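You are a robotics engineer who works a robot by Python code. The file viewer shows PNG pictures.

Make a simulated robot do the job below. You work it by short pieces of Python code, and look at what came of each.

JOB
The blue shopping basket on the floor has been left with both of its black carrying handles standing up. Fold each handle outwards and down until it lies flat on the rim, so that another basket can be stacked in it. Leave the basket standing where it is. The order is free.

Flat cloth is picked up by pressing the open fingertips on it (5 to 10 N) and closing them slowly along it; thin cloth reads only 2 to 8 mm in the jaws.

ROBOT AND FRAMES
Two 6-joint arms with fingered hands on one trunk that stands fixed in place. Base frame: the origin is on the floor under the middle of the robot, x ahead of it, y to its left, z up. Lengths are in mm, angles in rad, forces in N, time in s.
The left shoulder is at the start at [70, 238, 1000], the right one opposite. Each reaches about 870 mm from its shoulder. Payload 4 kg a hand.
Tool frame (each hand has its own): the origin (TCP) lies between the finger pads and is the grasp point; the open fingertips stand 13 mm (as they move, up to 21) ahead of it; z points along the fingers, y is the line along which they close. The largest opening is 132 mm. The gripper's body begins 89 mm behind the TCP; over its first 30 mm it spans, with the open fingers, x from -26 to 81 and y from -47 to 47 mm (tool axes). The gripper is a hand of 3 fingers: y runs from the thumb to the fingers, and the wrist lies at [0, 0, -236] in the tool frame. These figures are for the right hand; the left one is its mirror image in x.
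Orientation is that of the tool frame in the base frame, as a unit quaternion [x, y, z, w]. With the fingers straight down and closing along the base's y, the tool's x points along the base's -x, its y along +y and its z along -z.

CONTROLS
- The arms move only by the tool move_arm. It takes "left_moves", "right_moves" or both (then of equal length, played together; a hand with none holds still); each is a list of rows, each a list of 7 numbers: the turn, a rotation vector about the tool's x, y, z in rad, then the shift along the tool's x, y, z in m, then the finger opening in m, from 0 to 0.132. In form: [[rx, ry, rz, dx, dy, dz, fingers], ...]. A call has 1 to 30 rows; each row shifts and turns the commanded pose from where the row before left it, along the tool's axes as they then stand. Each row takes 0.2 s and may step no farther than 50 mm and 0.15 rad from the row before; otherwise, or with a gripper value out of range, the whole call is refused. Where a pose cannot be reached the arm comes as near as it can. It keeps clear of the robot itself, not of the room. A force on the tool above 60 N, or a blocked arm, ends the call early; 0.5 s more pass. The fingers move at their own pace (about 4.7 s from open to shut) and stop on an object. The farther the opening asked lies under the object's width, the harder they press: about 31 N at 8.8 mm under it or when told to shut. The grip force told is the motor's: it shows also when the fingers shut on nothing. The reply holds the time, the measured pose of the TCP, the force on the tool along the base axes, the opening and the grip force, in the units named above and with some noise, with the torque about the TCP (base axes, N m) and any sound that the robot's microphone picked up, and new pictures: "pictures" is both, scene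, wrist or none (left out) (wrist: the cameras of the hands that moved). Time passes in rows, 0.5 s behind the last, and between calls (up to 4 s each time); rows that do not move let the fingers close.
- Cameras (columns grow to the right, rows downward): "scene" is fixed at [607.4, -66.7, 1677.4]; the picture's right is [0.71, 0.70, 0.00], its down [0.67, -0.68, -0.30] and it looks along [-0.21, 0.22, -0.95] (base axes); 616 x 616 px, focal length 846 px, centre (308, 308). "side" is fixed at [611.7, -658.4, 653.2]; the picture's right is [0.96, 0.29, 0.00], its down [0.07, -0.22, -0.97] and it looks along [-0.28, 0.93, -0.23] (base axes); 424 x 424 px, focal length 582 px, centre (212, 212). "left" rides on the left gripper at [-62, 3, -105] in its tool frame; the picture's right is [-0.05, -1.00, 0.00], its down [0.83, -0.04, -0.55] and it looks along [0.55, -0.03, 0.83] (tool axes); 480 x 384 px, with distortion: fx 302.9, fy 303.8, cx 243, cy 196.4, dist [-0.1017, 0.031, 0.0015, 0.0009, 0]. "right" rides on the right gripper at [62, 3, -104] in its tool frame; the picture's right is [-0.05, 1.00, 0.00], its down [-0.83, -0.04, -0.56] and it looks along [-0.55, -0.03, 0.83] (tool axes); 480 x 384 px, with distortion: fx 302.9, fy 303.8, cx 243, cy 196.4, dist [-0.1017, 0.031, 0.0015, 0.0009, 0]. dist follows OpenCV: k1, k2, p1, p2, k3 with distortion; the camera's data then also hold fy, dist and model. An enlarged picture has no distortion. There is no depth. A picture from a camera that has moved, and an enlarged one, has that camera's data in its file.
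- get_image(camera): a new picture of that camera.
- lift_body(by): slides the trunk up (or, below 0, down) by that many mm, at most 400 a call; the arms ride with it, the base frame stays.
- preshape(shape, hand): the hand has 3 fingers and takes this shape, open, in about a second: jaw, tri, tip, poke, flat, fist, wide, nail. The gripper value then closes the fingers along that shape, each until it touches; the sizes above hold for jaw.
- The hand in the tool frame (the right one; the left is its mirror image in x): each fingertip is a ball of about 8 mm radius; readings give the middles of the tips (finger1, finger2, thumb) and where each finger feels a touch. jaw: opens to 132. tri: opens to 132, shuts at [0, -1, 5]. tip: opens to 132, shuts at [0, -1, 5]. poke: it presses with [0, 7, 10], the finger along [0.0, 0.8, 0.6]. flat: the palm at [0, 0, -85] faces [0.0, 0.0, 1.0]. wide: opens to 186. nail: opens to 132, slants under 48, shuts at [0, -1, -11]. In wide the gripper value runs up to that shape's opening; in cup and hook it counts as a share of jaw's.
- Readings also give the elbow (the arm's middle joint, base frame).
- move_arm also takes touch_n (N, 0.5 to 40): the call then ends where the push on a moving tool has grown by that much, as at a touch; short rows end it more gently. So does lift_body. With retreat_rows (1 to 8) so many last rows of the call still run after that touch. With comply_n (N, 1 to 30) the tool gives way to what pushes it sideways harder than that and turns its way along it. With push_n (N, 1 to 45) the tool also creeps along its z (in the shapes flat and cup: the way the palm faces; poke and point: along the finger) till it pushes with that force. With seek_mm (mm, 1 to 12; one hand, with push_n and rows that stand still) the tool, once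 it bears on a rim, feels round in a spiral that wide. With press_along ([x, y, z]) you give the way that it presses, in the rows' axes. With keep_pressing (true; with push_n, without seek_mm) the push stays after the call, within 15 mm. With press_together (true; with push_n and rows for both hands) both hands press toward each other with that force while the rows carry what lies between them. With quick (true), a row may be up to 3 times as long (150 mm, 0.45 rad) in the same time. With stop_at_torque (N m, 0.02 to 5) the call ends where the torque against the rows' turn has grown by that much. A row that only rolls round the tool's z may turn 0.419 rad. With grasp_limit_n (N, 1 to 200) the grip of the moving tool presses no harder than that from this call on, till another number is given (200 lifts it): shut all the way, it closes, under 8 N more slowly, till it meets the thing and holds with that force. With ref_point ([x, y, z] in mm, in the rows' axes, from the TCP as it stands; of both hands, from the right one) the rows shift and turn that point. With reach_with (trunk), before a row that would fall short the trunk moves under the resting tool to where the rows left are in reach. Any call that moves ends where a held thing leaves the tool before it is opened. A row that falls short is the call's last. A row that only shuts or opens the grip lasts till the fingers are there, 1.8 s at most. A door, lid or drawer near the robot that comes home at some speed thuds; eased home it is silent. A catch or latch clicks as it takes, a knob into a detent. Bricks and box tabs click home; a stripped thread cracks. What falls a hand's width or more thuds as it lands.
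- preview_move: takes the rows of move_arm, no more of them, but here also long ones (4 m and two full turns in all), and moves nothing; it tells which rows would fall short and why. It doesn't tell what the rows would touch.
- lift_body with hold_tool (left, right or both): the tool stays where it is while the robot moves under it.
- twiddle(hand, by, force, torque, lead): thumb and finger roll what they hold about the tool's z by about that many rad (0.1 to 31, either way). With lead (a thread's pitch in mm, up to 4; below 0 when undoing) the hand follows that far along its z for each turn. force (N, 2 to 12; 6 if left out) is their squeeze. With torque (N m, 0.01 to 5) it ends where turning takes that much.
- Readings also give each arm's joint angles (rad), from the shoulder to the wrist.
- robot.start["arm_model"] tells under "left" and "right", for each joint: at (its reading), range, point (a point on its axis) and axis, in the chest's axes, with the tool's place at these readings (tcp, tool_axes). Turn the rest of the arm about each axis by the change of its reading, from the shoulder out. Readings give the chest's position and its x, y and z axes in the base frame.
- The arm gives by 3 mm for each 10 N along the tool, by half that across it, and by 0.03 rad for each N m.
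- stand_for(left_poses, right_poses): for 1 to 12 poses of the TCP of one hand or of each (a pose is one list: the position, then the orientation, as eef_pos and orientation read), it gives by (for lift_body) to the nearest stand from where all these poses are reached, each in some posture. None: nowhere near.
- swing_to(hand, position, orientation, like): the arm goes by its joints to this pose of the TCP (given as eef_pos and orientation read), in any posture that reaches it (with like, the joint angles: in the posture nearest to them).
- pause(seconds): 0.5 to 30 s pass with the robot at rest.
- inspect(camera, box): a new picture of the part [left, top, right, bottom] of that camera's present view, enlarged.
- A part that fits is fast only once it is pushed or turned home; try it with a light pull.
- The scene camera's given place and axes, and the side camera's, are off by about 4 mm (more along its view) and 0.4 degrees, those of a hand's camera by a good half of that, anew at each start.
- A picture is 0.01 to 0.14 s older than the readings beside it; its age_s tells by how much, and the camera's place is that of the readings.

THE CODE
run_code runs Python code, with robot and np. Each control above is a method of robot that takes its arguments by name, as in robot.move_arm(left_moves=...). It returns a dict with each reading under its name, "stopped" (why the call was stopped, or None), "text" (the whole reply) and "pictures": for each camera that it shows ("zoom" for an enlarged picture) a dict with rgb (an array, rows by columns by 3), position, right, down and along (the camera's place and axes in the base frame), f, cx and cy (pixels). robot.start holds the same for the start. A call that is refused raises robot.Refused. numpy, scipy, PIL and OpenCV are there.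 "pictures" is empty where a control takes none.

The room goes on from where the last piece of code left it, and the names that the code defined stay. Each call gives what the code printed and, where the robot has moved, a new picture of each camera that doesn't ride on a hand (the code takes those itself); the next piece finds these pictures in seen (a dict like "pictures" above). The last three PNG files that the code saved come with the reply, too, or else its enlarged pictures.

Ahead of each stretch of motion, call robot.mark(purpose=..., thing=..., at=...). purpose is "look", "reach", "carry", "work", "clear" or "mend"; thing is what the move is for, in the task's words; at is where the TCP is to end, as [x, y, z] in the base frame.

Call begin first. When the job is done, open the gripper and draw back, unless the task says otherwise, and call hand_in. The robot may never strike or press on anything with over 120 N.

Request:
begin()

```text
The code runs in /workdir/runs/start0.
clock: 0.0
left_eef_pos: [346.3, 441.6, 580.4]
left_orientation: [0.0, 1.0, -0.001, -0.001]
left_contact_force: [-0.6, -0.1, -0.4]
left_wrist_torque: [-0.02, -0.02, -0.03]
left_width: 131.8
left_grasp_force: 0.0
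left_shape: jaw
left_fingertips: [[-12.2, 73.8, 4.8], [11.9, 74.3, 4.5], [-0.3, -74.9, 5.1]]
left_joint angles: [-0.44, 1.339, 0.0, 2.026, 1.169, -1.276, 2.035]
left_elbow: [67.7, 550.5, 921.3]
right_eef_pos: [328.4, -237.7, 402.6]
right_orientation: [0.001, 1.0, 0.0, -0.001]
right_contact_force: [-0.3, -0.9, -0.9]
right_wrist_torque: [-0.02, -0.04, -0.02]
right_width: 132.0
right_grasp_force: 0.0
right_shape: jaw
right_fingertips: [[12.2, 74.4, 5.0], [-12.5, 74.0, 5.3], [0.0, -74.7, 4.2]]
right_joint angles: [-0.269, 0.0, 0.0, 1.796, 0.0, -1.529, -1.571]
right_elbow: [16.4, -238.0, 683.0]
trunk travel left (down, up): [-445.0, 495.0]
chest position: [0.3, 1.6, 999.5]
chest axes: [[1.0, 0.0, -0.0011], [0.0, 1.0, -0.001], [0.0011, 0.001, 1.0]]
at 0 s; pictures: scene, side
```

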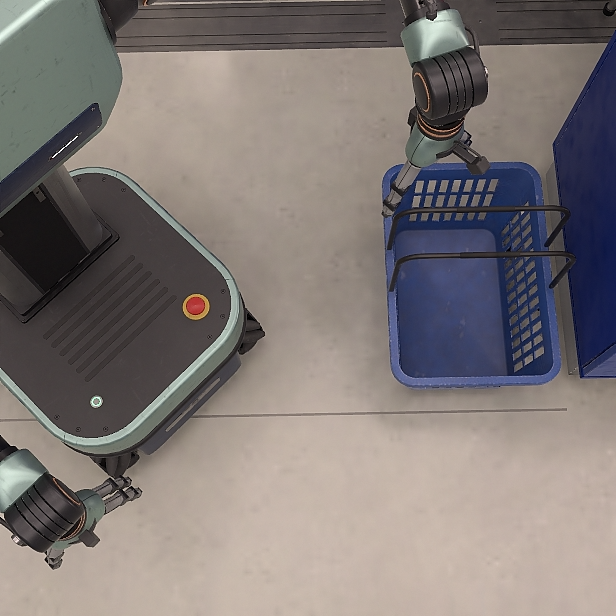

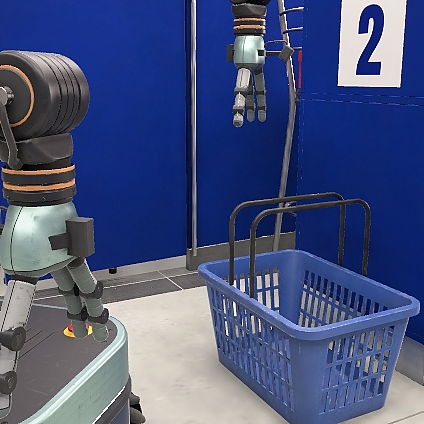

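```python
from PIL import Image
print(robot.start.keys())
for k,v in robot.start['pictures'].items():
    print(k,{a:b for a,b in v.items() if a!='rgb'})
print(robot.start['arm_model'])
z1=robot.inspect(camera='scene',box=[360,150,610,400])
z2=robot.inspect(camera='side',box=[184,180,424,420])
for n,z in (('z1',z1),('z2',z2)):
    p=z['pictures']['zoom']; print({a:b for a,b in p.items() if a!='rgb'},p['rgb'].shape)
    Image.fromarray(p['rgb']).save(n+'.png')
l=robot.get_image(camera='left')
p=l['pictures']['left']; print({a:b for a,b in p.items() if a!='rgb'},p['rgb'].shape)
Image.fromarray(p['rgb']).save('l.png')
```

```text
dict_keys(['stopped', 'text', 'clock', 'left_eef_pos', 'left_orientation', 'left_contact_force', 'left_wrist_torque', 'left_width', 'left_grasp_force', 'left_shape', 'left_fingertips', 'left_joint angles', 'left_elbow', 'right_eef_pos', 'right_orientation', 'right_contact_force', 'right_wrist_torque', 'right_width', 'right_grasp_force', 'right_shape', 'right_fingertips', 'right_joint angles', 'right_elbow', 'trunk travel left (down, up)', 'chest position', 'chest axes', 'pictures', 'arm_model'])
scene {'position': array([ 607.4,  -66.7, 1677.4]), 'right': array([0.7146, 0.6995, 0.    ]), 'down': array([ 0.6669, -0.6814, -0.3015]), 'along': array([-0.2109,  0.2155, -0.9535]), 'f': 846.2, 'cx': 308.0, 'cy': 308.0, 'age_s': 0.055}
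right {'position': array([ 266.2, -234.8,  505.1]), 'right': array([ 0.053 ,  0.9986, -0.0016]), 'down': array([ 0.8317, -0.0434,  0.5536]), 'along': array([ 0.5527, -0.0307, -0.8328]), 'f': 302.9, 'cx': 243.0, 'cy': 196.4, 'fy': 303.8, 'dist': array([-0.1017,  0.031 ,  0.0015,  0.0009,  0.    ]), 'model': 'radial', 'age_s': 0.045}
left {'position': array([407.2, 444.3, 685.1]), 'right': array([ 0.05  , -0.9988,  0.0018]), 'down': array([-0.8297, -0.0406,  0.5568]), 'along': array([-0.556 , -0.0293, -0.8307]), 'f': 302.9, 'cx': 243.0, 'cy': 196.4, 'fy': 303.8, 'dist': array([-0.1017,  0.031 ,  0.0015,  0.0009,  0.    ]), 'model': 'radial', 'age_s': 0.029}
side {'position': array([ 611.7, -658.4,  653.2]), 'right': array([0.9566, 0.2913, 0.    ]), 'down': array([ 0.0657, -0.2159, -0.9742]), 'along': array([-0.2838,  0.9319, -0.2257]), 'f': 582.5, 'cx': 212.0, 'cy': 212.0, 'age_s': 0.053}
{'left': {'at': [-0.44, 1.33919, 0.0, 2.02703, 1.1692, -1.27566, 2.0354], 'range': [[-1.15192, 2.96706], [-0.40143, 2.56563], [0.0, 0.0], [0.03491, 2.51327], [-2.86234, 2.86234], [-2.00713, 2.00713], [-3.00197, 3.00197]], 'point': [[68.9, 166.8, 0.7], [68.9, 236.6, 0.8], [59.5, 330.2, -19.1], [64.7, 548.7, -78.2], [160.4, 531.6, -118.7], [343.9, 439.7, -181.0], [344.0, 439.7, -236.0]], 'axis': [[0.0, -1.0, -0.001], [0.9053, 0.0004, -0.4249], [0.0, 0.0, 0.0], [-0.4135, -0.2286, -0.8813], [-0.8556, 0.4285, 0.2903], [-0.4482, -0.8939, -0.0014], [-0.0012, -0.0009, 1.0]], 'slides': [False, False, False, False, False, False, False], 'tcp': [344.2, 439.9, -417.3], 'tool_axes': [[-1.0, 0.0001, -0.0012], [0.0001, 1.0, 0.0009], [0.0012, 0.0009, -1.0]]}, 'right': {'at': [-0.26791, 0.0, 0.0, 1.79647, 0.0, -1.52856, -1.5708], 'range': [[-1.15192, 2.96706], [-0.40143, 2.56563], [0.0, 0.0], [0.03491, 2.51327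], [-2.86234, 2.86234], [-2.00713, 2.00713], [-3.00197, 3.00197]], 'point': [[68.9, -168.9, 0.3], [68.9, -238.7, 0.3], [43.5, -238.6, -92.5], [13.2, -238.4, -316.8], [112.8, -238.4, -350.9], [327.2, -238.4, -359.7], [327.2, -238.3, -414.7]], 'axis': [[0.0, -1.0, -0.001], [-0.9646, -0.0003, 0.2637], [0.0, 0.0, 0.0], [0.0, -1.0, -0.001], [0.9992, 0.0001, -0.0411], [0.0, -1.0, -0.001], [0.0012, 0.001, -1.0]], 'slides': [False, False, False, False, False, False, False], 'tcp': [327.4, -238.1, -596.0], 'tool_axes': [[-1.0, 0.0, -0.0012], [0.0, 1.0, 0.001], [0.0012, 0.001, -1.0]]}}
{'position': array([ 607.4,  -66.7, 1677.4]), 'right': array([0.7146, 0.6995, 0.    ]), 'down': array([ 0.6669, -0.6814, -0.3015]), 'along': array([-0.2109,  0.2155, -0.9535]), 'f': 2085.1, 'cx': -128.1, 'cy': 389.3, 'age_s': 0.055} (616, 616, 3)
{'position': array([ 611.7, -658.4,  653.2]), 'right': array([0.9566, 0.2913, 0.    ]), 'down': array([ 0.0657, -0.2159, -0.9742]), 'along': array([-0.2838,  0.9319, -0.2257]), 'f': 1029.0, 'cx': 49.5, 'cy': 56.5, 'age_s': 0.053} (424, 424, 3)
{'position': array([407.2, 444.3, 685.1]), 'right': array([ 0.05  , -0.9988,  0.0018]), 'down': array([-0.8297, -0.0406,  0.5568]), 'along': array([-0.556 , -0.0293, -0.8307]), 'f': 302.9, 'cx': 243.0, 'cy': 196.4, 'fy': 303.8, 'dist': array([-0.1017,  0.031 ,  0.0015,  0.0009,  0.    ]), 'model': 'radial', 'age_s': 0.029} (384, 480, 3)
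at 0 s; pictures: z1.png, z2.png, l.png
```

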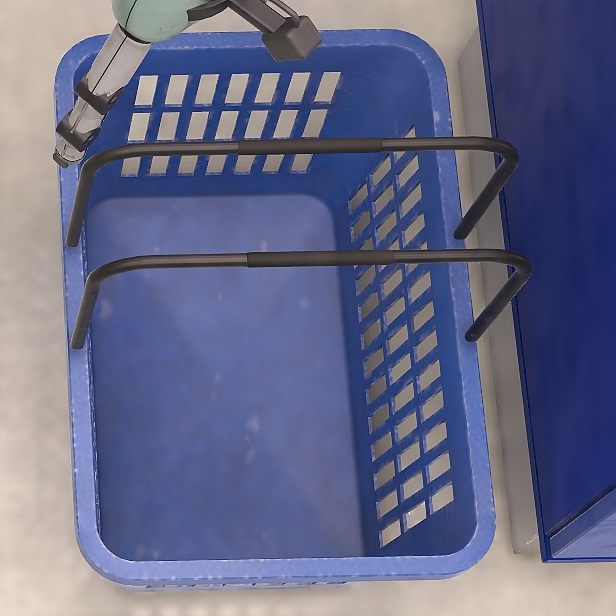

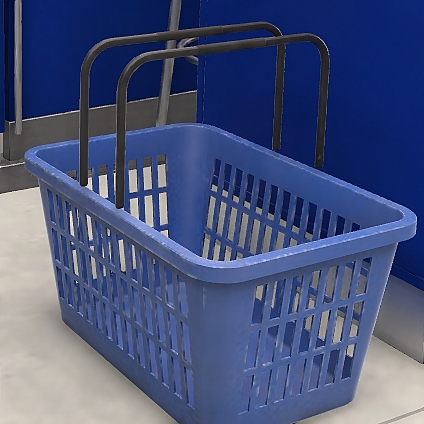

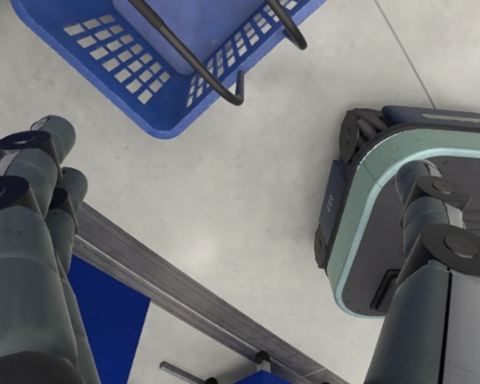

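```python
import cv2
def ray(p,u,v):
    if 'dist' in p:
        K=np.array([[p['f'],0,p['cx']],[0,p['fy'],p['cy']],[0,0,1]])
        x,y=cv2.undistortPoints(np.array([[[u,v]]],float),K,np.array(p['dist'])).ravel()
    else:
        x=(u-p['cx'])/p['f']; y=(v-p['cy'])/p['f']
    d=np.array(p['along'])+x*np.array(p['right'])+y*np.array(p['down'])
    return np.array(p['position'],float),d/np.linalg.norm(d)
def tri(*rs):
    A=np.zeros((3,3));b=np.zeros(3)
    for o,d in rs:
        M=np.eye(3)-np.outer(d,d);A+=M;b+=M@o
    X=np.linalg.solve(A,b)
    return X,[round(float(np.linalg.norm(np.cross(X-o,d))),1) for o,d in rs]
def atz(r,z):
    o,d=r; return o+d*(z-o[2])/d[2]
def proj(p,X):
    d=np.array(X,float)-p['position']
    x=d@p['right']/(d@p['along']);y=d@p['down']/(d@p['along'])
    if 'dist' in p:
        k1,k2,p1,p2,k3=p['dist'];r=x*x+y*y
        s=1+k1*r+k2*r*r
        x,y=x*s+2*p1*x*y+p2*(r+2*x*x),y*s+p1*(r+2*y*y)+2*p2*x*y
        return np.array([p['cx']+p['f']*x,p['cy']+p['fy']*y])
    return np.array([p['cx']+p['f']*x,p['cy']+p['f']*y])
def zoom(cam,box,name,scale=1):
    p=robot.inspect(camera=cam,box=box)['pictures']['zoom']
    if scale!=1:
        p=dict(p); p['rgb']=cv2.resize(p['rgb'],None,fx=scale,fy=scale,interpolation=cv2.INTER_CUBIC)
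        p['f']*=scale;p['cx']=p['cx']*scale;p['cy']=p['cy']*scale
    Image.fromarray(p['rgb']).save(name+'.png'); return p
Z1=z1['pictures']['zoom'];Z2=z2['pictures']['zoom'];L0=l['pictures']['left']
Sa=zoom('side',[190,190,310,310],'sa',2)
Sb=zoom('side',[295,180,415,300],'sb',2)
Sc=zoom('side',[280,280,424,424],'sc',2)
```

```text
at 0 s; pictures: sa.png, sb.png, sc.png
```

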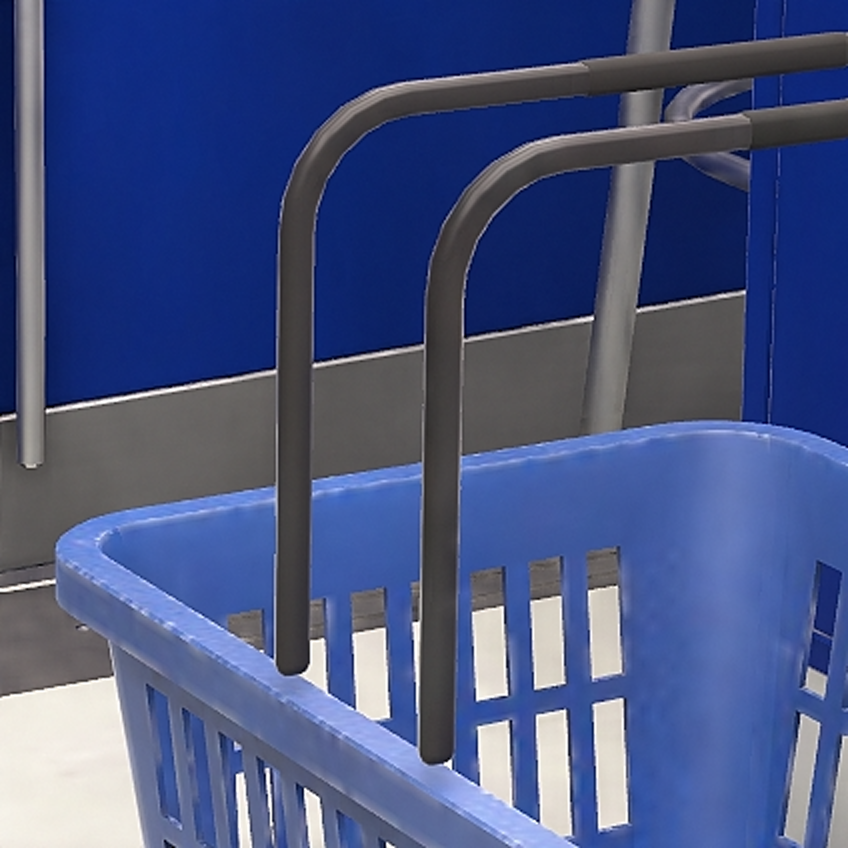

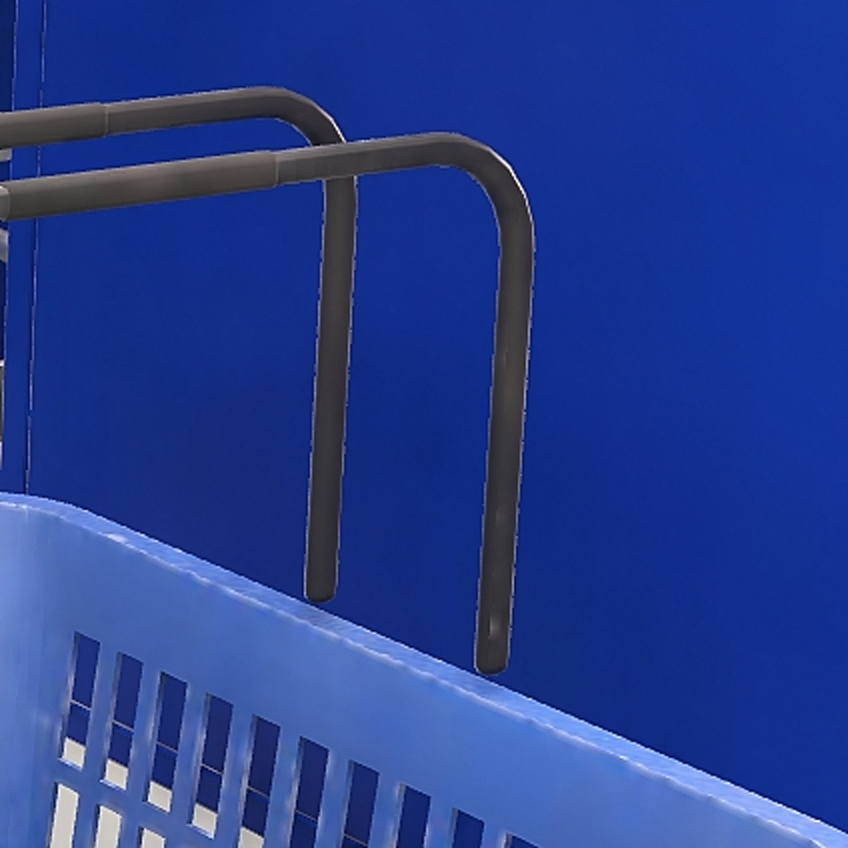

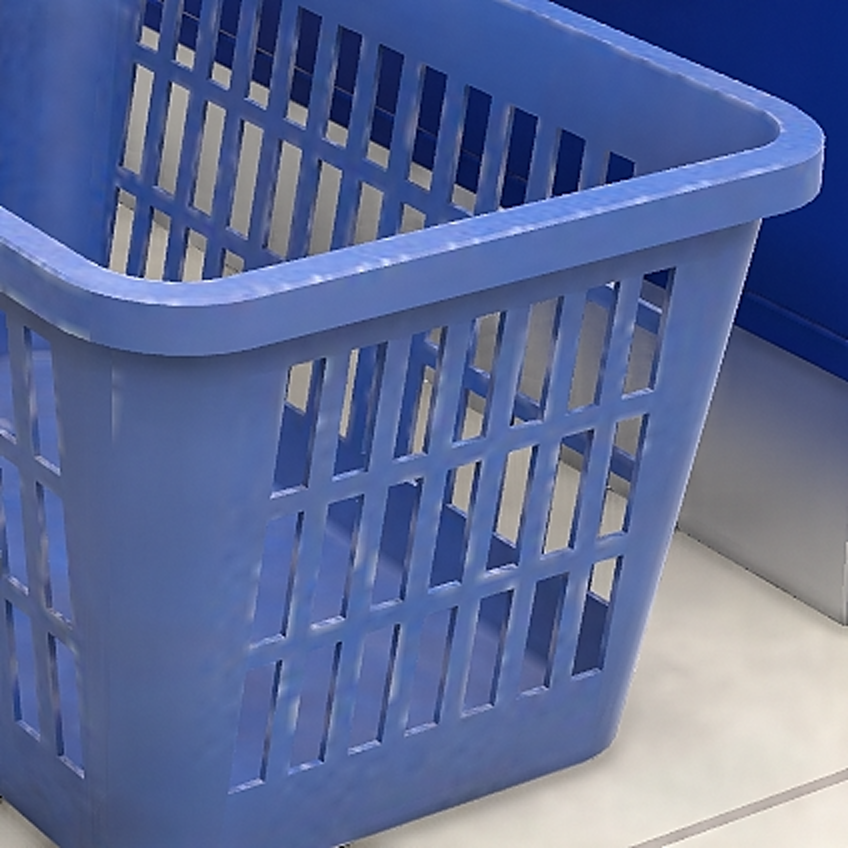

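```python
P={}
P['farL']=tri(ray(Z1,72,242),ray(Sa,292,662))
P['nearL']=tri(ray(Z1,77,344),ray(Sa,435,752))
P['farR']=tri(ray(Z1,460,235),ray(Sb,320,592))
P['nearR']=tri(ray(Z1,472,337),ray(Sb,490,662))
P['farG1']=tri(ray(Z1,239,148),ray(Sa,586,77))
P['farG2']=tri(ray(Z1,383,145),ray(Sb,105,120))
P['nearG1']=tri(ray(Z1,247,260),ray(Sa,748,130))
P['nearG2']=tri(ray(Z1,394,257),ray(Sb,277,168))
for k,v in P.items(): print(k,v[0].round(1),v[1])
print('left cam',proj(L0,P['farL'][0]),proj(L0,P['nearL'][0]),proj(L0,P['farG1'][0]))
Ta=zoom('scene',[375,185,485,295],'ta',1.5)
Tb=zoom('scene',[480,185,590,295],'tb',1.5)
La=zoom('left',[110,0,330,176],'la',2)
```

```text
farL [316.1 444.8 236.6] [1.5, 1.5]
nearL [372.4 388.8 235.8] [1.1, 1.1]
farR [519.  651.1 234.6] [2.5, 2.5]
nearR [575.9 595.  234.8] [2.0, 2.0]
farG1 [384.8 513.2 402.3] [2.6, 2.6]
farG2 [451.9 582.4 401. ] [2.8, 2.8]
nearG1 [441.4 456.9 402.1] [2.8, 2.8]
nearG2 [508.9 526.  401.3] [2.9, 2.9]
left cam [238.93433662  73.68504333] [282.4235258   33.02307746] [159.59303831  28.04560826]
at 0 s; pictures: ta.png, tb.png, la.png
```

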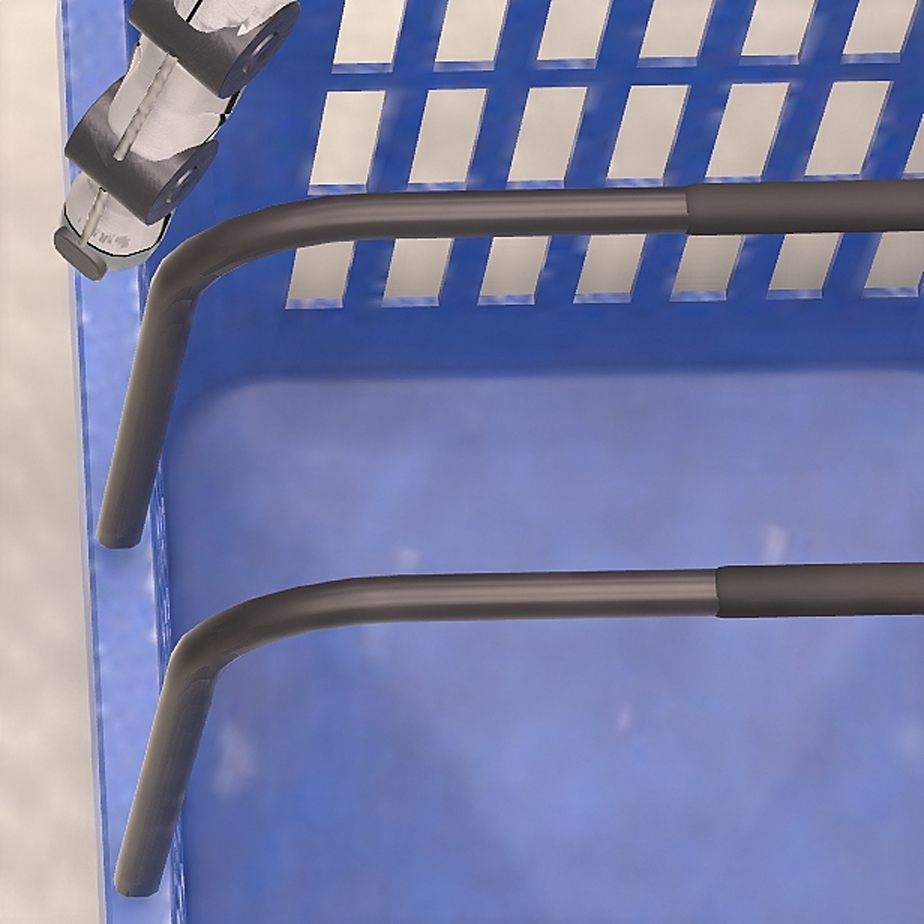

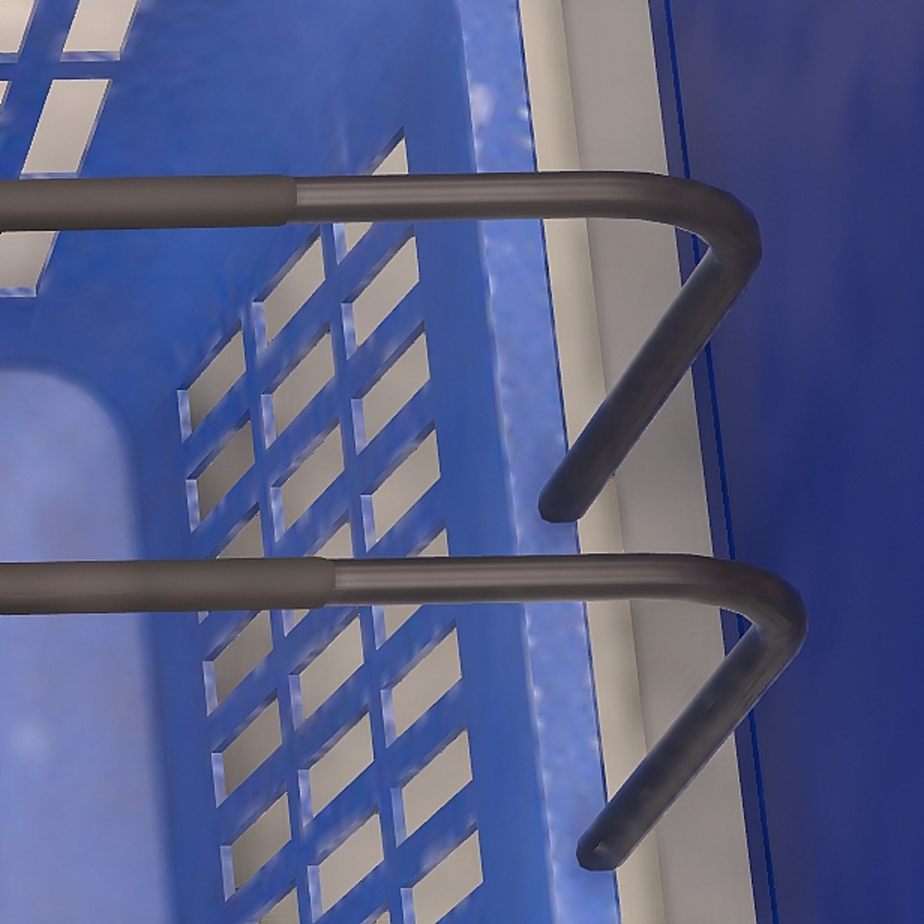

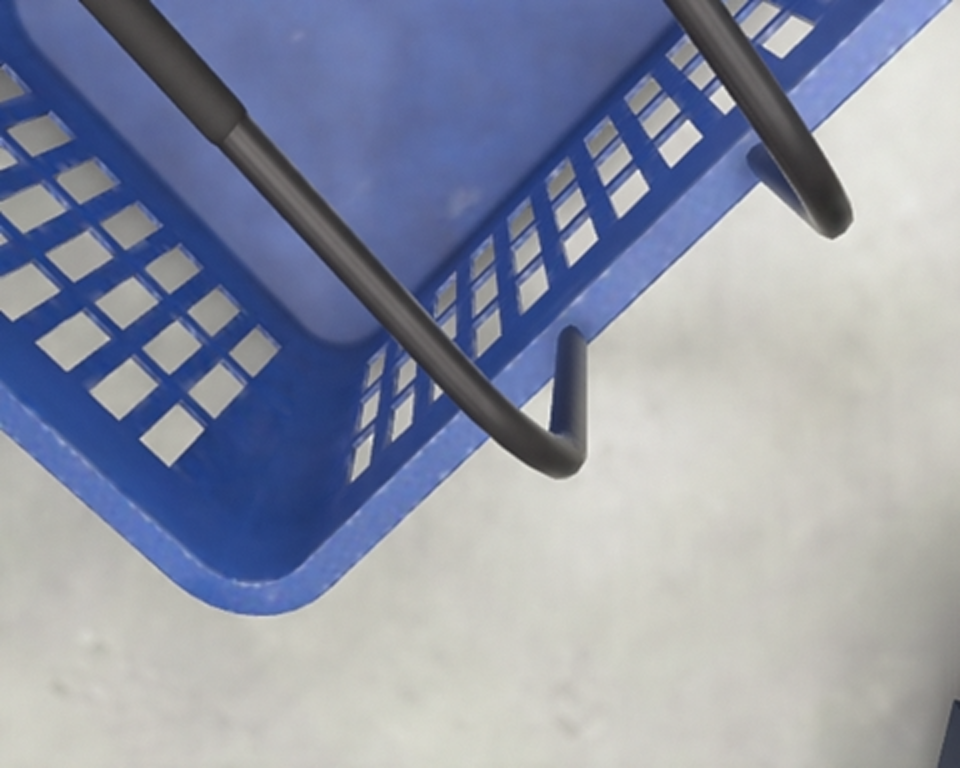

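```python
print(tri(ray(Z1,72,242),ray(Sa,292,662),ray(La,571,338)))
print(tri(ray(Z1,239,148),ray(Sa,586,77),ray(La,230,129)))
print(tri(ray(Sa,586,77),ray(La,230,129)),tri(ray(Z1,239,148),ray(La,230,129)))
Hf=(P['farL'][0]+P['farR'][0])/2;Hn=(P['nearL'][0]+P['nearR'][0])/2
C=(Hf+Hn)/2
a=(P['farR'][0]-P['farL'][0]+P['nearR'][0]-P['nearL'][0]);a[2]=0;a/=np.linalg.norm(a)
b=np.array([a[1],-a[0],0]) # toward near end
print(C,a,b,Hf,Hn)
def loc(X): 
    d=np.array(X)-C; return np.array([d@a,d@b,X[2]]).round(1)
for k in P: print(k,loc(P[k][0]))
for n,uv in dict(nearOut=(290,580),nearIn=(290,560),farOut=(370,29),farIn=(370,46),lOut=(71,450),lIn=(94,450),rOut=(489,450),rIn=(467,450)).items():
    print(n,loc(atz(ray(Z1,*uv),229)))
S=robot.start['pictures']['scene'];D=robot.start['pictures']['side']
print('counter base',loc(atz(ray(Z1,513,552),0)),loc(atz(ray(Z1,459,60),0)),loc(atz(ray(Sc,846,624),0)))
for z in (80,100,120):print('counter low edge',loc(atz(ray(Z1,541,561),z)),loc(atz(ray(S,553,145),z)))
print(loc(tri(ray(S,553,145),ray(D,297,235))[0]))
for uv in [(350,300),(385,324),(300,330),(310,334)]: print(loc(atz(ray(D,*uv),229)))
print([loc(atz(ray(Sc,*uv),229)) for uv in [(500,240),(500,213)]])
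print('shoulder',loc(np.array([70,238,1000])),loc(np.array([70,-238,1000])))
```

```text
(array([316.7480429 , 443.56419943, 237.32833701]), [2.0, 1.2, 1.0])
(array([385.29961125, 512.66622865, 402.49617873]), [3.1, 2.3, 0.8])
(array([386.82748238, 512.6277823 , 402.21069917]), [0.7, 0.7]) (array([385.23132754, 509.61893424, 411.05149177]), [1.7, 1.7])
[445.83021523 519.94379939 235.45067729] [0.70177858 0.71239513 0.        ] [ 0.71239513 -0.70177858  0.        ] [417.5257127  547.94634938 235.59986077] [474.13471777 491.9412494  235.30149382]
farL [-144.6  -39.7  236.6]
nearL [-144.9   39.7  235.8]
farR [144.8 -39.9 234.6]
nearR [144.8  39.9 234.8]
farG1 [-47.7 -38.7 402.3]
farG2 [ 48.8 -39.5 401. ]
nearG1 [-48.   41.1 402.1]
nearG2 [ 48.6  40.6 401.3]
nearOut [ -2.8 215.8 229. ]
nearIn [ -1.6 201.4 229. ]
farOut [  92.9 -215.3  229. ]
farIn [  91.6 -200.9  229. ]
lOut [-153.3  117.4  229. ]
lIn [-136.7  117.7  229. ]
rOut [148.4 122.9 229. ]
rIn [132.5 122.6 229. ]
counter base [230.4 146.5   0. ] [ 232.  -300.7    0. ] [227.6 156.7   0. ]
counter low edge [226.  172.2  80. ] [ 227.7 -329.2   80. ]
counter low edge [219.3 176.7 100. ] [ 221.  -318.5  100. ]
counter low edge [212.7 181.1 120. ] [ 214.4 -307.8  120. ]
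[ 170.4 -236.8  252.3]
[ 24.  133.7 229. ]
[  1.1 250.4 229. ]
[-145.8  199.2  229. ]
[-140.6  220.2  229. ]
[array([-20.2, 222.9, 229. ]), array([ -5.8, 207.4, 229. ])]
shoulder [-464.6  -69.9 1000. ] [-803.7  264.2 1000. ]
at 0 s; pictures: none, as the robot has not moved
```

```python
from scipy.spatial.transform import Rotation as R, Slerp
ez=np.array([0,0,1.])
def W(aa,bb,z): 
    X=C+aa*a+bb*b; X[2]=z; return X
Rg=R.from_matrix(np.column_stack([-a,-b,-ez])); print(np.linalg.det(np.column_stack([-a,-b,-ez])),Rg.as_quat())
Lh=166.3; zh=235.4
def bar(s,th): return W(0,s*(40+Lh*np.sin(th)),zh+Lh*np.cos(th))
poses=[list(bar(s,t))+list(Rg.as_quat()) for s in(-1,1) for t in (0,.5,1.0,1.57)]+[list(W(0,s*40,470))+list(Rg.as_quat()) for s in (-1,1)]
print(robot.stand_for(left_poses=poses)['text'])
print(robot.stand_for(left_poses=poses[:4])['text'])
print(robot.stand_for(left_poses=poses[4:8])['text'])
from scipy.optimize import least_squares
M=robot.start['arm_model']['left']
def fk(q,dz=0):
    Rm=np.eye(3);t=np.zeros(3);pts=[]
    for i in range(7):
        ax=np.array(M['axis'][i]);p=np.array(M['point'][i])
        pts.append(Rm@p+t)
        if np.linalg.norm(ax)<.5: continue
        r=R.from_rotvec(ax/np.linalg.norm(ax)*(q[i]-M['at'][i])).as_matrix()
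        t=t+Rm@(p-r@p);Rm=Rm@r
    o=np.array([0.3,1.6,999.5+dz])
    return Rm@np.array(M['tcp'])+t+o,Rm@np.array(M['tool_axes']).T,[p+o for p in pts]
def ik(X,Rr,dz,q0):
    idx=[0,1,3,4,5,6]
    def f(x):
        q=np.zeros(7);q[idx]=x
        p,r,_=fk(q,dz); return np.r_[(p-X),300*R.from_matrix(r@Rr.as_matrix().T).as_rotvec()]
    rg=np.array(M['range'])[idx]
    s=least_squares(f,np.clip(np.array(q0)[idx],rg[:,0]+1e-3,rg[:,1]-1e-3),bounds=(rg[:,0],rg[:,1]))
    q=np.zeros(7);q[idx]=s.x;return q,np.linalg.norm(s.fun)
for dz in (-100,-130,-160):
    print(dz)
    q=M['at']
    for X in [W(0,-40,450)]+[bar(-1,t) for t in (0,.5,1,1.57)]+[W(0,40,450)]+[bar(1,t) for t in (0,.5,1,1.57)]:
        q,e=ik(X,Rg,dz,q); print(loc(X),q.round(2),round(e,1),loc(fk(q,dz)[2][3]))
```

```text
1.0 [-0.38614856  0.92243661 -0.          0.        ]
by: None
by: -200.0
by: None
-100
[  0. -40. 450.] [ 0.03  0.94  0.    1.47  0.94 -1.54  2.28] 0.0 [-254.9 -226.4  712.6]
[  0.  -40.  401.7] [ 0.06  0.83  0.    1.35  0.83 -1.48  2.2 ] 0.0 [-266.  -205.4  686.1]
[  -0.  -119.7  381.3] [-0.12  0.98  0.    1.28  1.03 -1.29  2.11] 0.0 [-269.7 -251.5  719.3]
[   0.  -179.9  325.3] [-0.1   0.92  0.    1.01  1.04 -1.15  1.88] 0.0 [-276.5 -242.   703.5]
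[  -0.  -206.3  235.5] [ 0.36  0.72  0.    0.19  0.91 -0.89  1.39] 6.8 [-234.1 -138.   686.3]
[ -0.  40. 450.] [ 0.26  0.68  0.    1.41  0.66 -1.7   2.26] 0.0 [-255.5 -146.6  668. ]
[ -0.   40.  401.7] [ 0.26  0.62  0.    1.28  0.59 -1.59  2.2 ] 0.0 [-265.4 -132.3  655.3]
[ -0.  119.7 381.3] [ 0.45  0.41  0.    1.08  0.37 -1.56  2.17] 0.0 [-265.6  -50.4  648.3]
[  0.  179.9 325.3] [ 0.69  0.26  0.    0.57  0.21 -1.28  2.13] 0.0 [-251.5   28.3  680.5]
[  0.  206.3 235.5] [ 0.77  0.2   0.    0.19  0.17 -0.9   2.13] 44.2 [-251.    56.8  696.3]
-130
[  0. -40. 450.] [ 0.02  1.01  0.    1.53  1.02 -1.57  2.33] 0.0 [-247.2 -237.7  702.1]
[  0.  -40.  401.7] [ 0.04  0.9   0.    1.42  0.9  -1.52  2.25] 0.0 [-259.4 -218.8  671.8]
[  -0.  -119.7  381.3] [-0.18  1.08  0.    1.36  1.12 -1.29  2.17] 0.0 [-262.3 -267.7  716.3]
[   0.  -179.9  325.3] [-0.19  1.01  0.    1.13  1.13 -1.17  1.96] 0.0 [-273.7 -263.5  697.5]
[  -0.  -206.3  235.5] [ 0.13  0.79  0.    0.57  0.96 -1.03  1.59] 0.0 [-261.5 -187.4  649.9]
[ -0.  40. 450.] [ 0.27  0.72  0.    1.47  0.71 -1.77  2.3 ] 0.0 [-248.  -153.4  647.4]
[ -0.   40.  401.7] [ 0.26  0.66  0.    1.36  0.64 -1.66  2.24] 0.0 [-259.6 -141.7  632.8]
[ -0.  119.7 381.3] [ 0.44  0.43  0.    1.18  0.39 -1.65  2.2 ] 0.0 [-262.6  -57.6  620.3]
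[  0.  179.9 325.3] [ 0.62  0.28  0.    0.77  0.23 -1.42  2.16] 0.0 [-258.7   13.6  637.9]
[  0.  206.3 235.5] [ 0.81  0.2   0.    0.19  0.16 -0.97  2.13] 28.3 [-244.    61.   676.7]
-160
[  0. -40. 450.] [ 0.02  1.09  0.    1.58  1.09 -1.59  2.37] 0.0 [-239.3 -247.5  693.9]
[  0.  -40.  401.7] [ 0.03  0.97  0.    1.49  0.97 -1.56  2.3 ] 0.0 [-251.9 -231.   659.9]
[  -0.  -119.7  381.3] [-0.26  1.2   0.    1.44  1.24 -1.27  2.23] 0.0 [-252.3 -281.   721.3]
[   0.  -179.9  325.3] [-0.29  1.12  0.    1.24  1.24 -1.15  2.03] 0.0 [-267.  -281.4  698.8]
[  -0.  -206.3  235.5] [-0.02  0.86  0.    0.81  1.03 -1.09  1.73] 0.0 [-273.1 -223.2  631.7]
[ -0.  40. 450.] [ 0.29  0.76  0.    1.52  0.76 -1.83  2.33] 0.0 [-239.9 -158.5  627.6]
[ -0.   40.  401.7] [ 0.26  0.7   0.    1.43  0.68 -1.73  2.27] 0.0 [-252.6 -149.4  611.5]
[ -0.  119.7 381.3] [ 0.44  0.46  0.    1.26  0.42 -1.73  2.23] 0.0 [-257.9  -62.9  593.9]
[  0.  179.9 325.3] [ 0.59  0.29  0.    0.91  0.24 -1.53  2.19] 0.0 [-260.6    4.5  603.2]
[  0.  206.3 235.5] [ 0.86  0.21  0.    0.19  0.16 -1.04  2.13] 13.4 [-237.1   65.1  657.8]
at 0 s; pictures: scene, side
```

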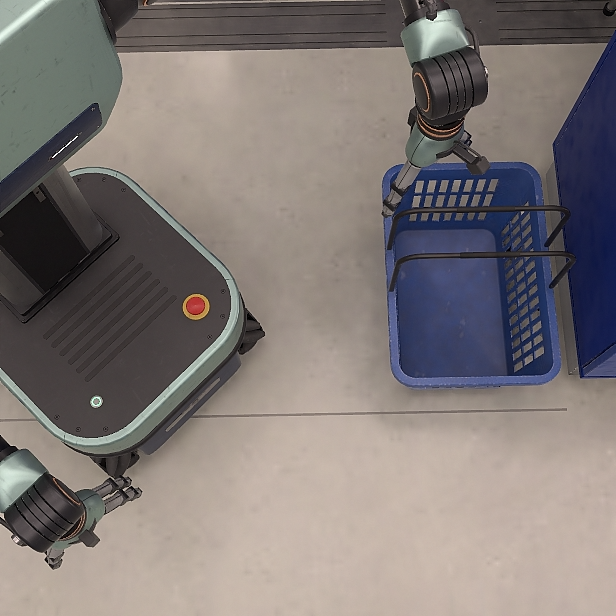

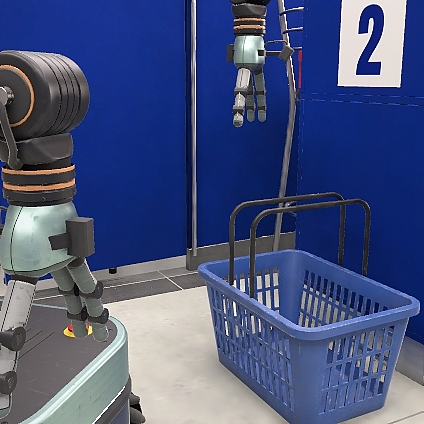

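```python
print(tri(ray(S,196,307),ray(D,77,328)))
for uv in [(244,310),(236,345),(190,393),(130,448),(100,455),(60,440),(130,178)]:
    print(uv,atz(ray(S,*uv),270).round())
for aa in (0,-25):
  for t in (0,1.0,1.3,1.57):
    print(aa,t,robot.stand_for(left_poses=[list(bar(1,t)+aa*a)+list(Rg.as_quat())])['text'])
for tilt in (5,10,15,20):
    Rt=R.from_rotvec(b*np.radians(tilt))*Rg
    print(tilt,Rt.apply([0,0,1])@a,robot.stand_for(left_poses=[list(bar(s,t)-20*a)+list(Rt.as_quat()) for s in (-1,1) for t in (0,.8,1.57)])['text'])
for dz in (-200,-230,-260):
    print(dz)
    q=M['at']
    for X in [W(0,-40,450)]+[bar(-1,t) for t in (0,.5,1,1.57)]+[W(0,40,450)]+[bar(1,t) for t in (0,.5,1,1.57)]:
        q,e=ik(X-20*a,Rg,dz,q); print(loc(X),q.round(2),round(e,1),loc(fk(q,dz)[2][3]))
Image.fromarray(robot.start['pictures']['right']['rgb']).save('r.png')
```

```text
(array([149.11239642, 116.92635536, 256.99599918]), [2.0, 2.0])
(244, 310) [219. 171. 270.]
(236, 345) [254. 117. 270.]
(190, 393) [259.   4. 270.]
(130, 448) [ 255. -129.  270.]
(100, 455) [ 229. -171.  270.]
(60, 440) [ 162. -201.  270.]
(130, 178) [-112.  202.  270.]
0 0 by: -200.0
0 1.0 by: -300.0
0 1.3 by: -300.0
0 1.57 by: -400.0
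-25 0 by: -200.0
-25 1.0 by: -300.0
-25 1.3 by: -300.0
-25 1.57 by: -400.0
5 0.08715574274765818 by: None
10 0.17364817766693036 by: None
15 0.25881904510252074 by: None
20 0.3420201433256687 by: None
-200
[  0. -40. 450.] [-0.13  1.34  0.    1.72  1.33 -1.47  2.51] 0.0 [-228.6 -275.5  724.4]
[  0.  -40.  401.7] [-0.09  1.15  0.    1.65  1.14 -1.52  2.44] 0.0 [-243.8 -262.5  666.5]
[  -0.  -119.7  381.3] [-0.58  1.57  0.    1.56  1.58 -1.02  2.35] 10.8 [-219.  -277.7  784.4]
[   0.  -179.9  325.3] [-0.79  1.57  0.    1.43  1.71 -0.79  2.16] 2.9 [-221.9 -280.6  779.3]
[  -0.  -206.3  235.5] [-0.3   1.02  0.    1.13  1.19 -1.07  1.93] 0.0 [-284.1 -277.   632. ]
[ -0.  40. 450.] [ 0.27  0.84  0.    1.66  0.86 -1.9   2.44] 0.0 [-234.6 -177.6  602.5]
[ -0.   40.  401.7] [ 0.22  0.78  0.    1.6   0.78 -1.81  2.38] 0.0 [-249.4 -171.8  583.7]
[ -0.  119.7 381.3] [ 0.41  0.49  0.    1.44  0.47 -1.86  2.3 ] 0.0 [-259.8  -76.8  552.3]
[  0.  179.9 325.3] [ 0.52  0.3   0.    1.17  0.27 -1.7   2.25] 0.0 [-272.1  -11.6  549.3]
[  0.  206.3 235.5] [ 0.65  0.21  0.    0.69  0.17 -1.35  2.2 ] 0.0 [-267.5   33.6  568.4]
-230
[  0. -40. 450.] [-0.25  1.57  0.    1.74  1.53 -1.33  2.54] 0.9 [-216.3 -274.9  763.4]
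[  0.  -40.  401.7] [-0.11  1.26  0.    1.7   1.25 -1.5   2.48] 0.0 [-234.3 -271.3  669.6]
[  -0.  -119.7  381.3] [-0.49  1.57  0.    1.56  1.58 -1.13  2.35] 23.3 [-218.1 -276.8  756.6]
[   0.  -179.9  325.3] [-0.71  1.57  0.    1.41  1.71 -0.9   2.15] 19.9 [-220.7 -279.4  751.1]
[  -0.  -206.3  235.5] [-0.42  1.15  0.    1.24  1.31 -1.04  2.01] 0.0 [-275.  -294.4  638. ]
[ -0.  40. 450.] [ 0.31  0.88  0.    1.69  0.91 -1.96  2.47] 0.0 [-225.5 -178.5  584.1]
[ -0.   40.  401.7] [ 0.25  0.82  0.    1.64  0.83 -1.87  2.42] 0.0 [-240.2 -176.   565.3]
[ -0.  119.7 381.3] [ 0.43  0.51  0.    1.49  0.5  -1.94  2.32] 0.0 [-251.6  -77.7  529.3]
[  0.  179.9 325.3] [ 0.53  0.32  0.    1.24  0.28 -1.79  2.26] 0.0 [-267.7  -13.8  522.3]
[  0.  206.3 235.5] [ 0.6   0.22  0.    0.86  0.19 -1.48  2.22] 0.0 [-271.9   23.2  530.3]
-260
[  0. -40. 450.] [-0.16  1.57  0.    1.75  1.54 -1.43  2.54] 5.7 [-215.9 -274.5  735.9]
[  0.  -40.  401.7] [-0.16  1.41  0.    1.73  1.38 -1.44  2.52] 0.0 [-224.7 -277.4  684.3]
[  -0.  -119.7  381.3] [-0.4   1.57  0.    1.55  1.59 -1.24  2.34] 33.6 [-217.3 -275.9  729. ]
[   0.  -179.9  325.3] [-0.63  1.57  0.    1.39  1.71 -1.02  2.14] 35.0 [-219.6 -278.3  723.1]
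[  -0.  -206.3  235.5] [-0.6   1.33  0.    1.33  1.5  -0.94  2.07] 0.0 [-256.1 -302.1  660.2]
[ -0.  40. 450.] [-0.64  2.24  0.    1.71  2.15 -0.85  2.51] 0.0 [-186.  -145.3  882.5]
[ -0.   40.  401.7] [-0.8   2.29  0.    1.68  2.2  -0.71  2.49] 0.0 [-172.5 -118.3  866.2]
[ -0.  119.7 381.3] [-0.98  2.57  0.    1.56  2.6  -0.58  2.33] 10.5 [-172.5  -22.2  865.8]
[  0.  179.9 325.3] [-1.09  2.57  0.    1.53  2.83 -0.42  2.12] 68.0 [-163.5  -13.2  837.6]
[  0.  206.3 235.5] [-1.15  2.57  0.    1.6   2.86 -0.25  2.09] 122.5 [-159.9   -9.5  822.8]
at 0 s; pictures: scene, side, r.png
```

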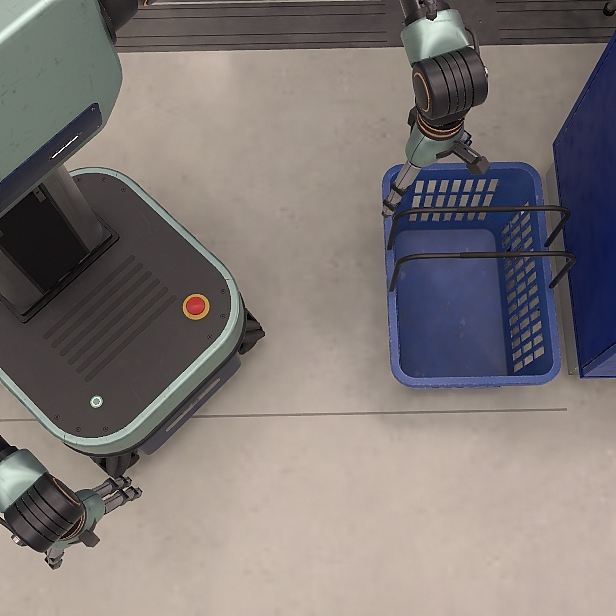

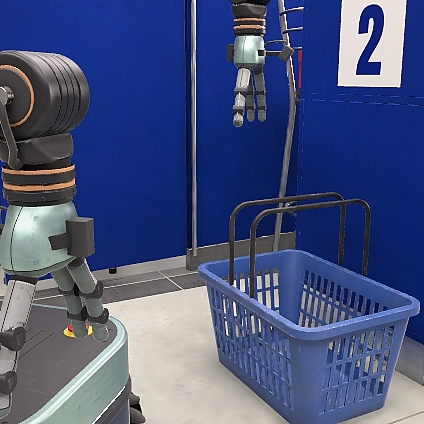

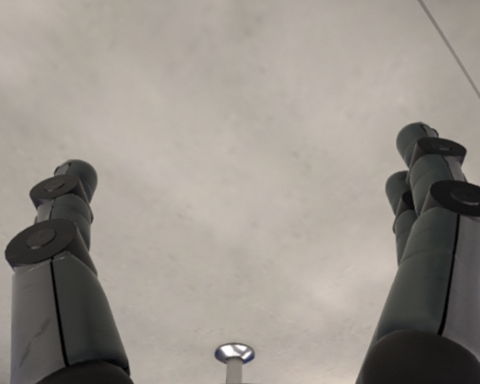

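```python
def rows_from(X0,R0,way):
    rows=[];X=np.array(X0,float);Rc=R0
    for Xn,Rn,w in way:
        d=Rc.inv().apply(np.array(Xn)-X)/1000
        rv=(Rc.inv()*Rn).as_rotvec()
        rows.append([*map(float,rv),*map(float,d),float(w)/1000]);X=np.array(Xn,float);Rc=Rn
    return rows
st=robot.start
X0=np.array(st['left_eef_pos']);R0=R.from_quat(st['left_orientation'])
pts=[W(0,-40,450),W(0,-40,402),W(0,40,402)]+[bar(1,t) for t in (.3,.5,.7,.9,1.1,1.57)]
print(robot.preview_move(left_moves=rows_from(X0,R0,[(p,Rg,50) for p in pts]))['text'])
q=M['at']
for p in pts:
    q,e=ik(p,Rg,0,q);print(q.round(2),round(e,1))
for uv in [(115,476),(138,458),(265,333)]: print(atz(ray(S,*uv),80).round())
```

```text
left hand would fall short: row 6, 7, 8, 9 (row 6: the arm is stretched; short by 15.0 mm and 0.0 rad; the last pose is in reach with the trunk moved by -300.0 mm; with reach_with the robot looks for a place from which the rows are in reach)
left fingertips at the last pose, as now bent (base frame): [[548.0, 435.0, 232.0], [531.0, 418.0, 232.0], [645.0, 322.0, 233.0]]
[ 0.11  0.72  0.    1.18  0.73 -1.39  2.1 ] 0.0
[ 0.19  0.63  0.    0.97  0.65 -1.28  2.01] 0.0
[ 0.35  0.49  0.    0.89  0.47 -1.31  2.06] 0.0
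[ 0.48  0.39  0.    0.73  0.36 -1.27  2.06] 0.0
[ 0.62  0.33  0.    0.49  0.29 -1.16  2.05] 0.0
[ 0.77  0.28  0.    0.19  0.24 -0.98  2.04] 11.0
[ 0.76  0.24  0.    0.19  0.21 -0.92  2.08] 30.7
[ 0.73  0.21  0.    0.19  0.19 -0.86  2.1 ] 52.2
[ 0.65  0.18  0.    0.19  0.18 -0.71  2.14] 104.8
[ 227. -192.   80.]
[ 233. -139.   80.]
[230. 199.  80.]
at 0 s; pictures: scene, side
```

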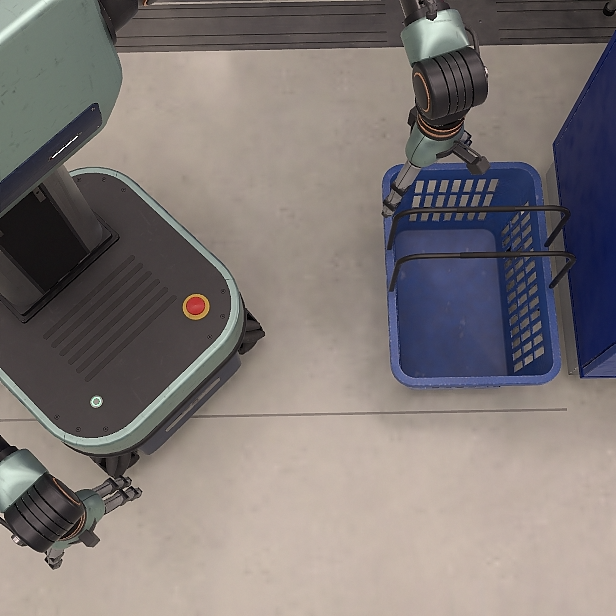

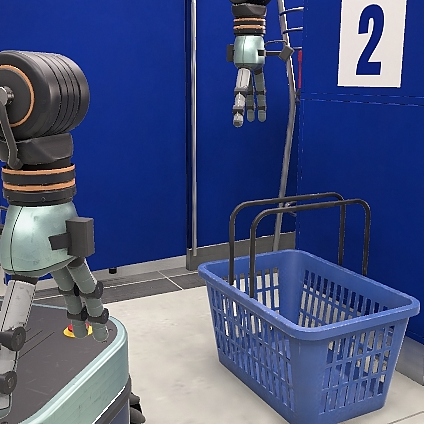

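```python
def cur(s): return np.array(s['left_eef_pos'],float),R.from_quat(s['left_orientation'])
def sm(t): return t*t*(3-2*t)
def show(s):
    print('stop',s['stopped'],'| t',s['clock'],'loc',loc(np.array(s['left_eef_pos'])),'rot',(R.from_quat(s['left_orientation'])*Rg.inv()).as_rotvec().round(3))
    F=np.array(s['left_contact_force']);print(' F(a,b,z)',np.array([F@a,F@b,F[2]]).round(1),'w',s['left_width'],'g',s['left_grasp_force'],s['left_fingertips'],s['left_joint angles'],s['chest position'])
A0=-12
X1=W(A0,-39.2,580);sl=Slerp([0,1],R.concatenate([R0,Rg]));n=10
way=[(X0+(X1-X0)*sm(i/n),sl(sm(i/n)),40) for i in range(1,n+1)]
robot.mark(purpose='reach',thing='far black carrying handle',at=[float(x) for x in W(A0,-39.2,404)])
s=robot.move_arm(left_moves=rows_from(X0,R0,way));show(s)
s=robot.lift_body(by=-140);show(s);print(s['text'])
L1=robot.get_image(camera='left')['pictures']['left']
Image.fromarray(cv2.resize(L1['rgb'],None,fx=2,fy=2,interpolation=cv2.INTER_CUBIC)).save('l1.png')
print([proj(L1,P[k][0])*2 for k in ('farG1','farG2','nearG1','nearG2','farL','nearL')])
```

```text
stop None | t 3.1 loc [-12.3 -40.6 581.4] rot [0.    0.    0.002]
 F(a,b,z) [-0.3 -0.  -0.3] w 40.7 g 0.1 [[-11.9, 28.6, 4.9], [11.7, 27.4, 5.1], [-1.2, -28.8, 4.1]] [-0.049, 1.072, 0.0, 1.597, 1.072, -1.534, 2.389] [0.4, 1.7, 999.5]
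stop None | t 5.4 loc [-12.2 -39.  442. ] rot [-0.004 -0.002  0.002]
 F(a,b,z) [-0.7 -0.7  0.5] w 40.7 g 0.1 [[-11.9, 28.6, 4.9], [11.7, 27.4, 5.1], [-1.2, -28.8, 4.1]] [-0.045, 1.072, 0.0, 1.597, 1.072, -1.536, 2.389] [0.8, 1.3, 859.0]
clock: 5.4
left_eef_pos: [409.5, 538.6, 442.0]
left_orientation: [-0.387, 0.922, -0.002, 0.0]
left_contact_force: [-1.0, 0.0, 0.5]
left_wrist_torque: [0.04, -0.01, -0.02]
left_width: 40.7
left_grasp_force: 0.1
left_shape: jaw
left_fingertips: [[-11.9, 28.6, 4.9], [11.7, 27.4, 5.1], [-1.2, -28.8, 4.1]]
left_joint angles: [-0.045, 1.072, 0.0, 1.597, 1.072, -1.536, 2.389]
left_elbow: [93.6, 520.6, 705.4]
right_eef_pos: [327.4, -236.6, 264.3]
right_orientation: [0.001, 1.0, 0.0, -0.001]
right_contact_force: [0.6, 0.4, 0.2]
right_wrist_torque: [0.03, 0.0, 0.03]
right_width: 132.0
right_grasp_force: 0.0
right_shape: jaw
right_fingertips: [[12.2, 74.4, 5.0], [-12.5, 74.0, 5.3], [0.0, -74.7, 4.2]]
right_joint angles: [-0.269, 0.0, 0.0, 1.798, -0.002, -1.531, -1.571]
right_elbow: [12.1, -236.4, 543.8]
trunk travel left (down, up): [-305.0, 635.0]
chest position: [0.8, 1.3, 859.0]
chest axes: [[1.0, 0.0, -0.0012], [0.0, 1.0, -0.0011], [0.0012, 0.0011, 1.0]]
[array([479.40350477, 395.76697733]), array([498.6279824 ,   8.46123936]), array([748.40404011, 408.67826738]), array([866.24673058,  43.31696014]), array([472.42614347, 374.3086789 ]), array([602.50197253, 380.12187758])]
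at 5 s; pictures: scene, side, l1.png
```

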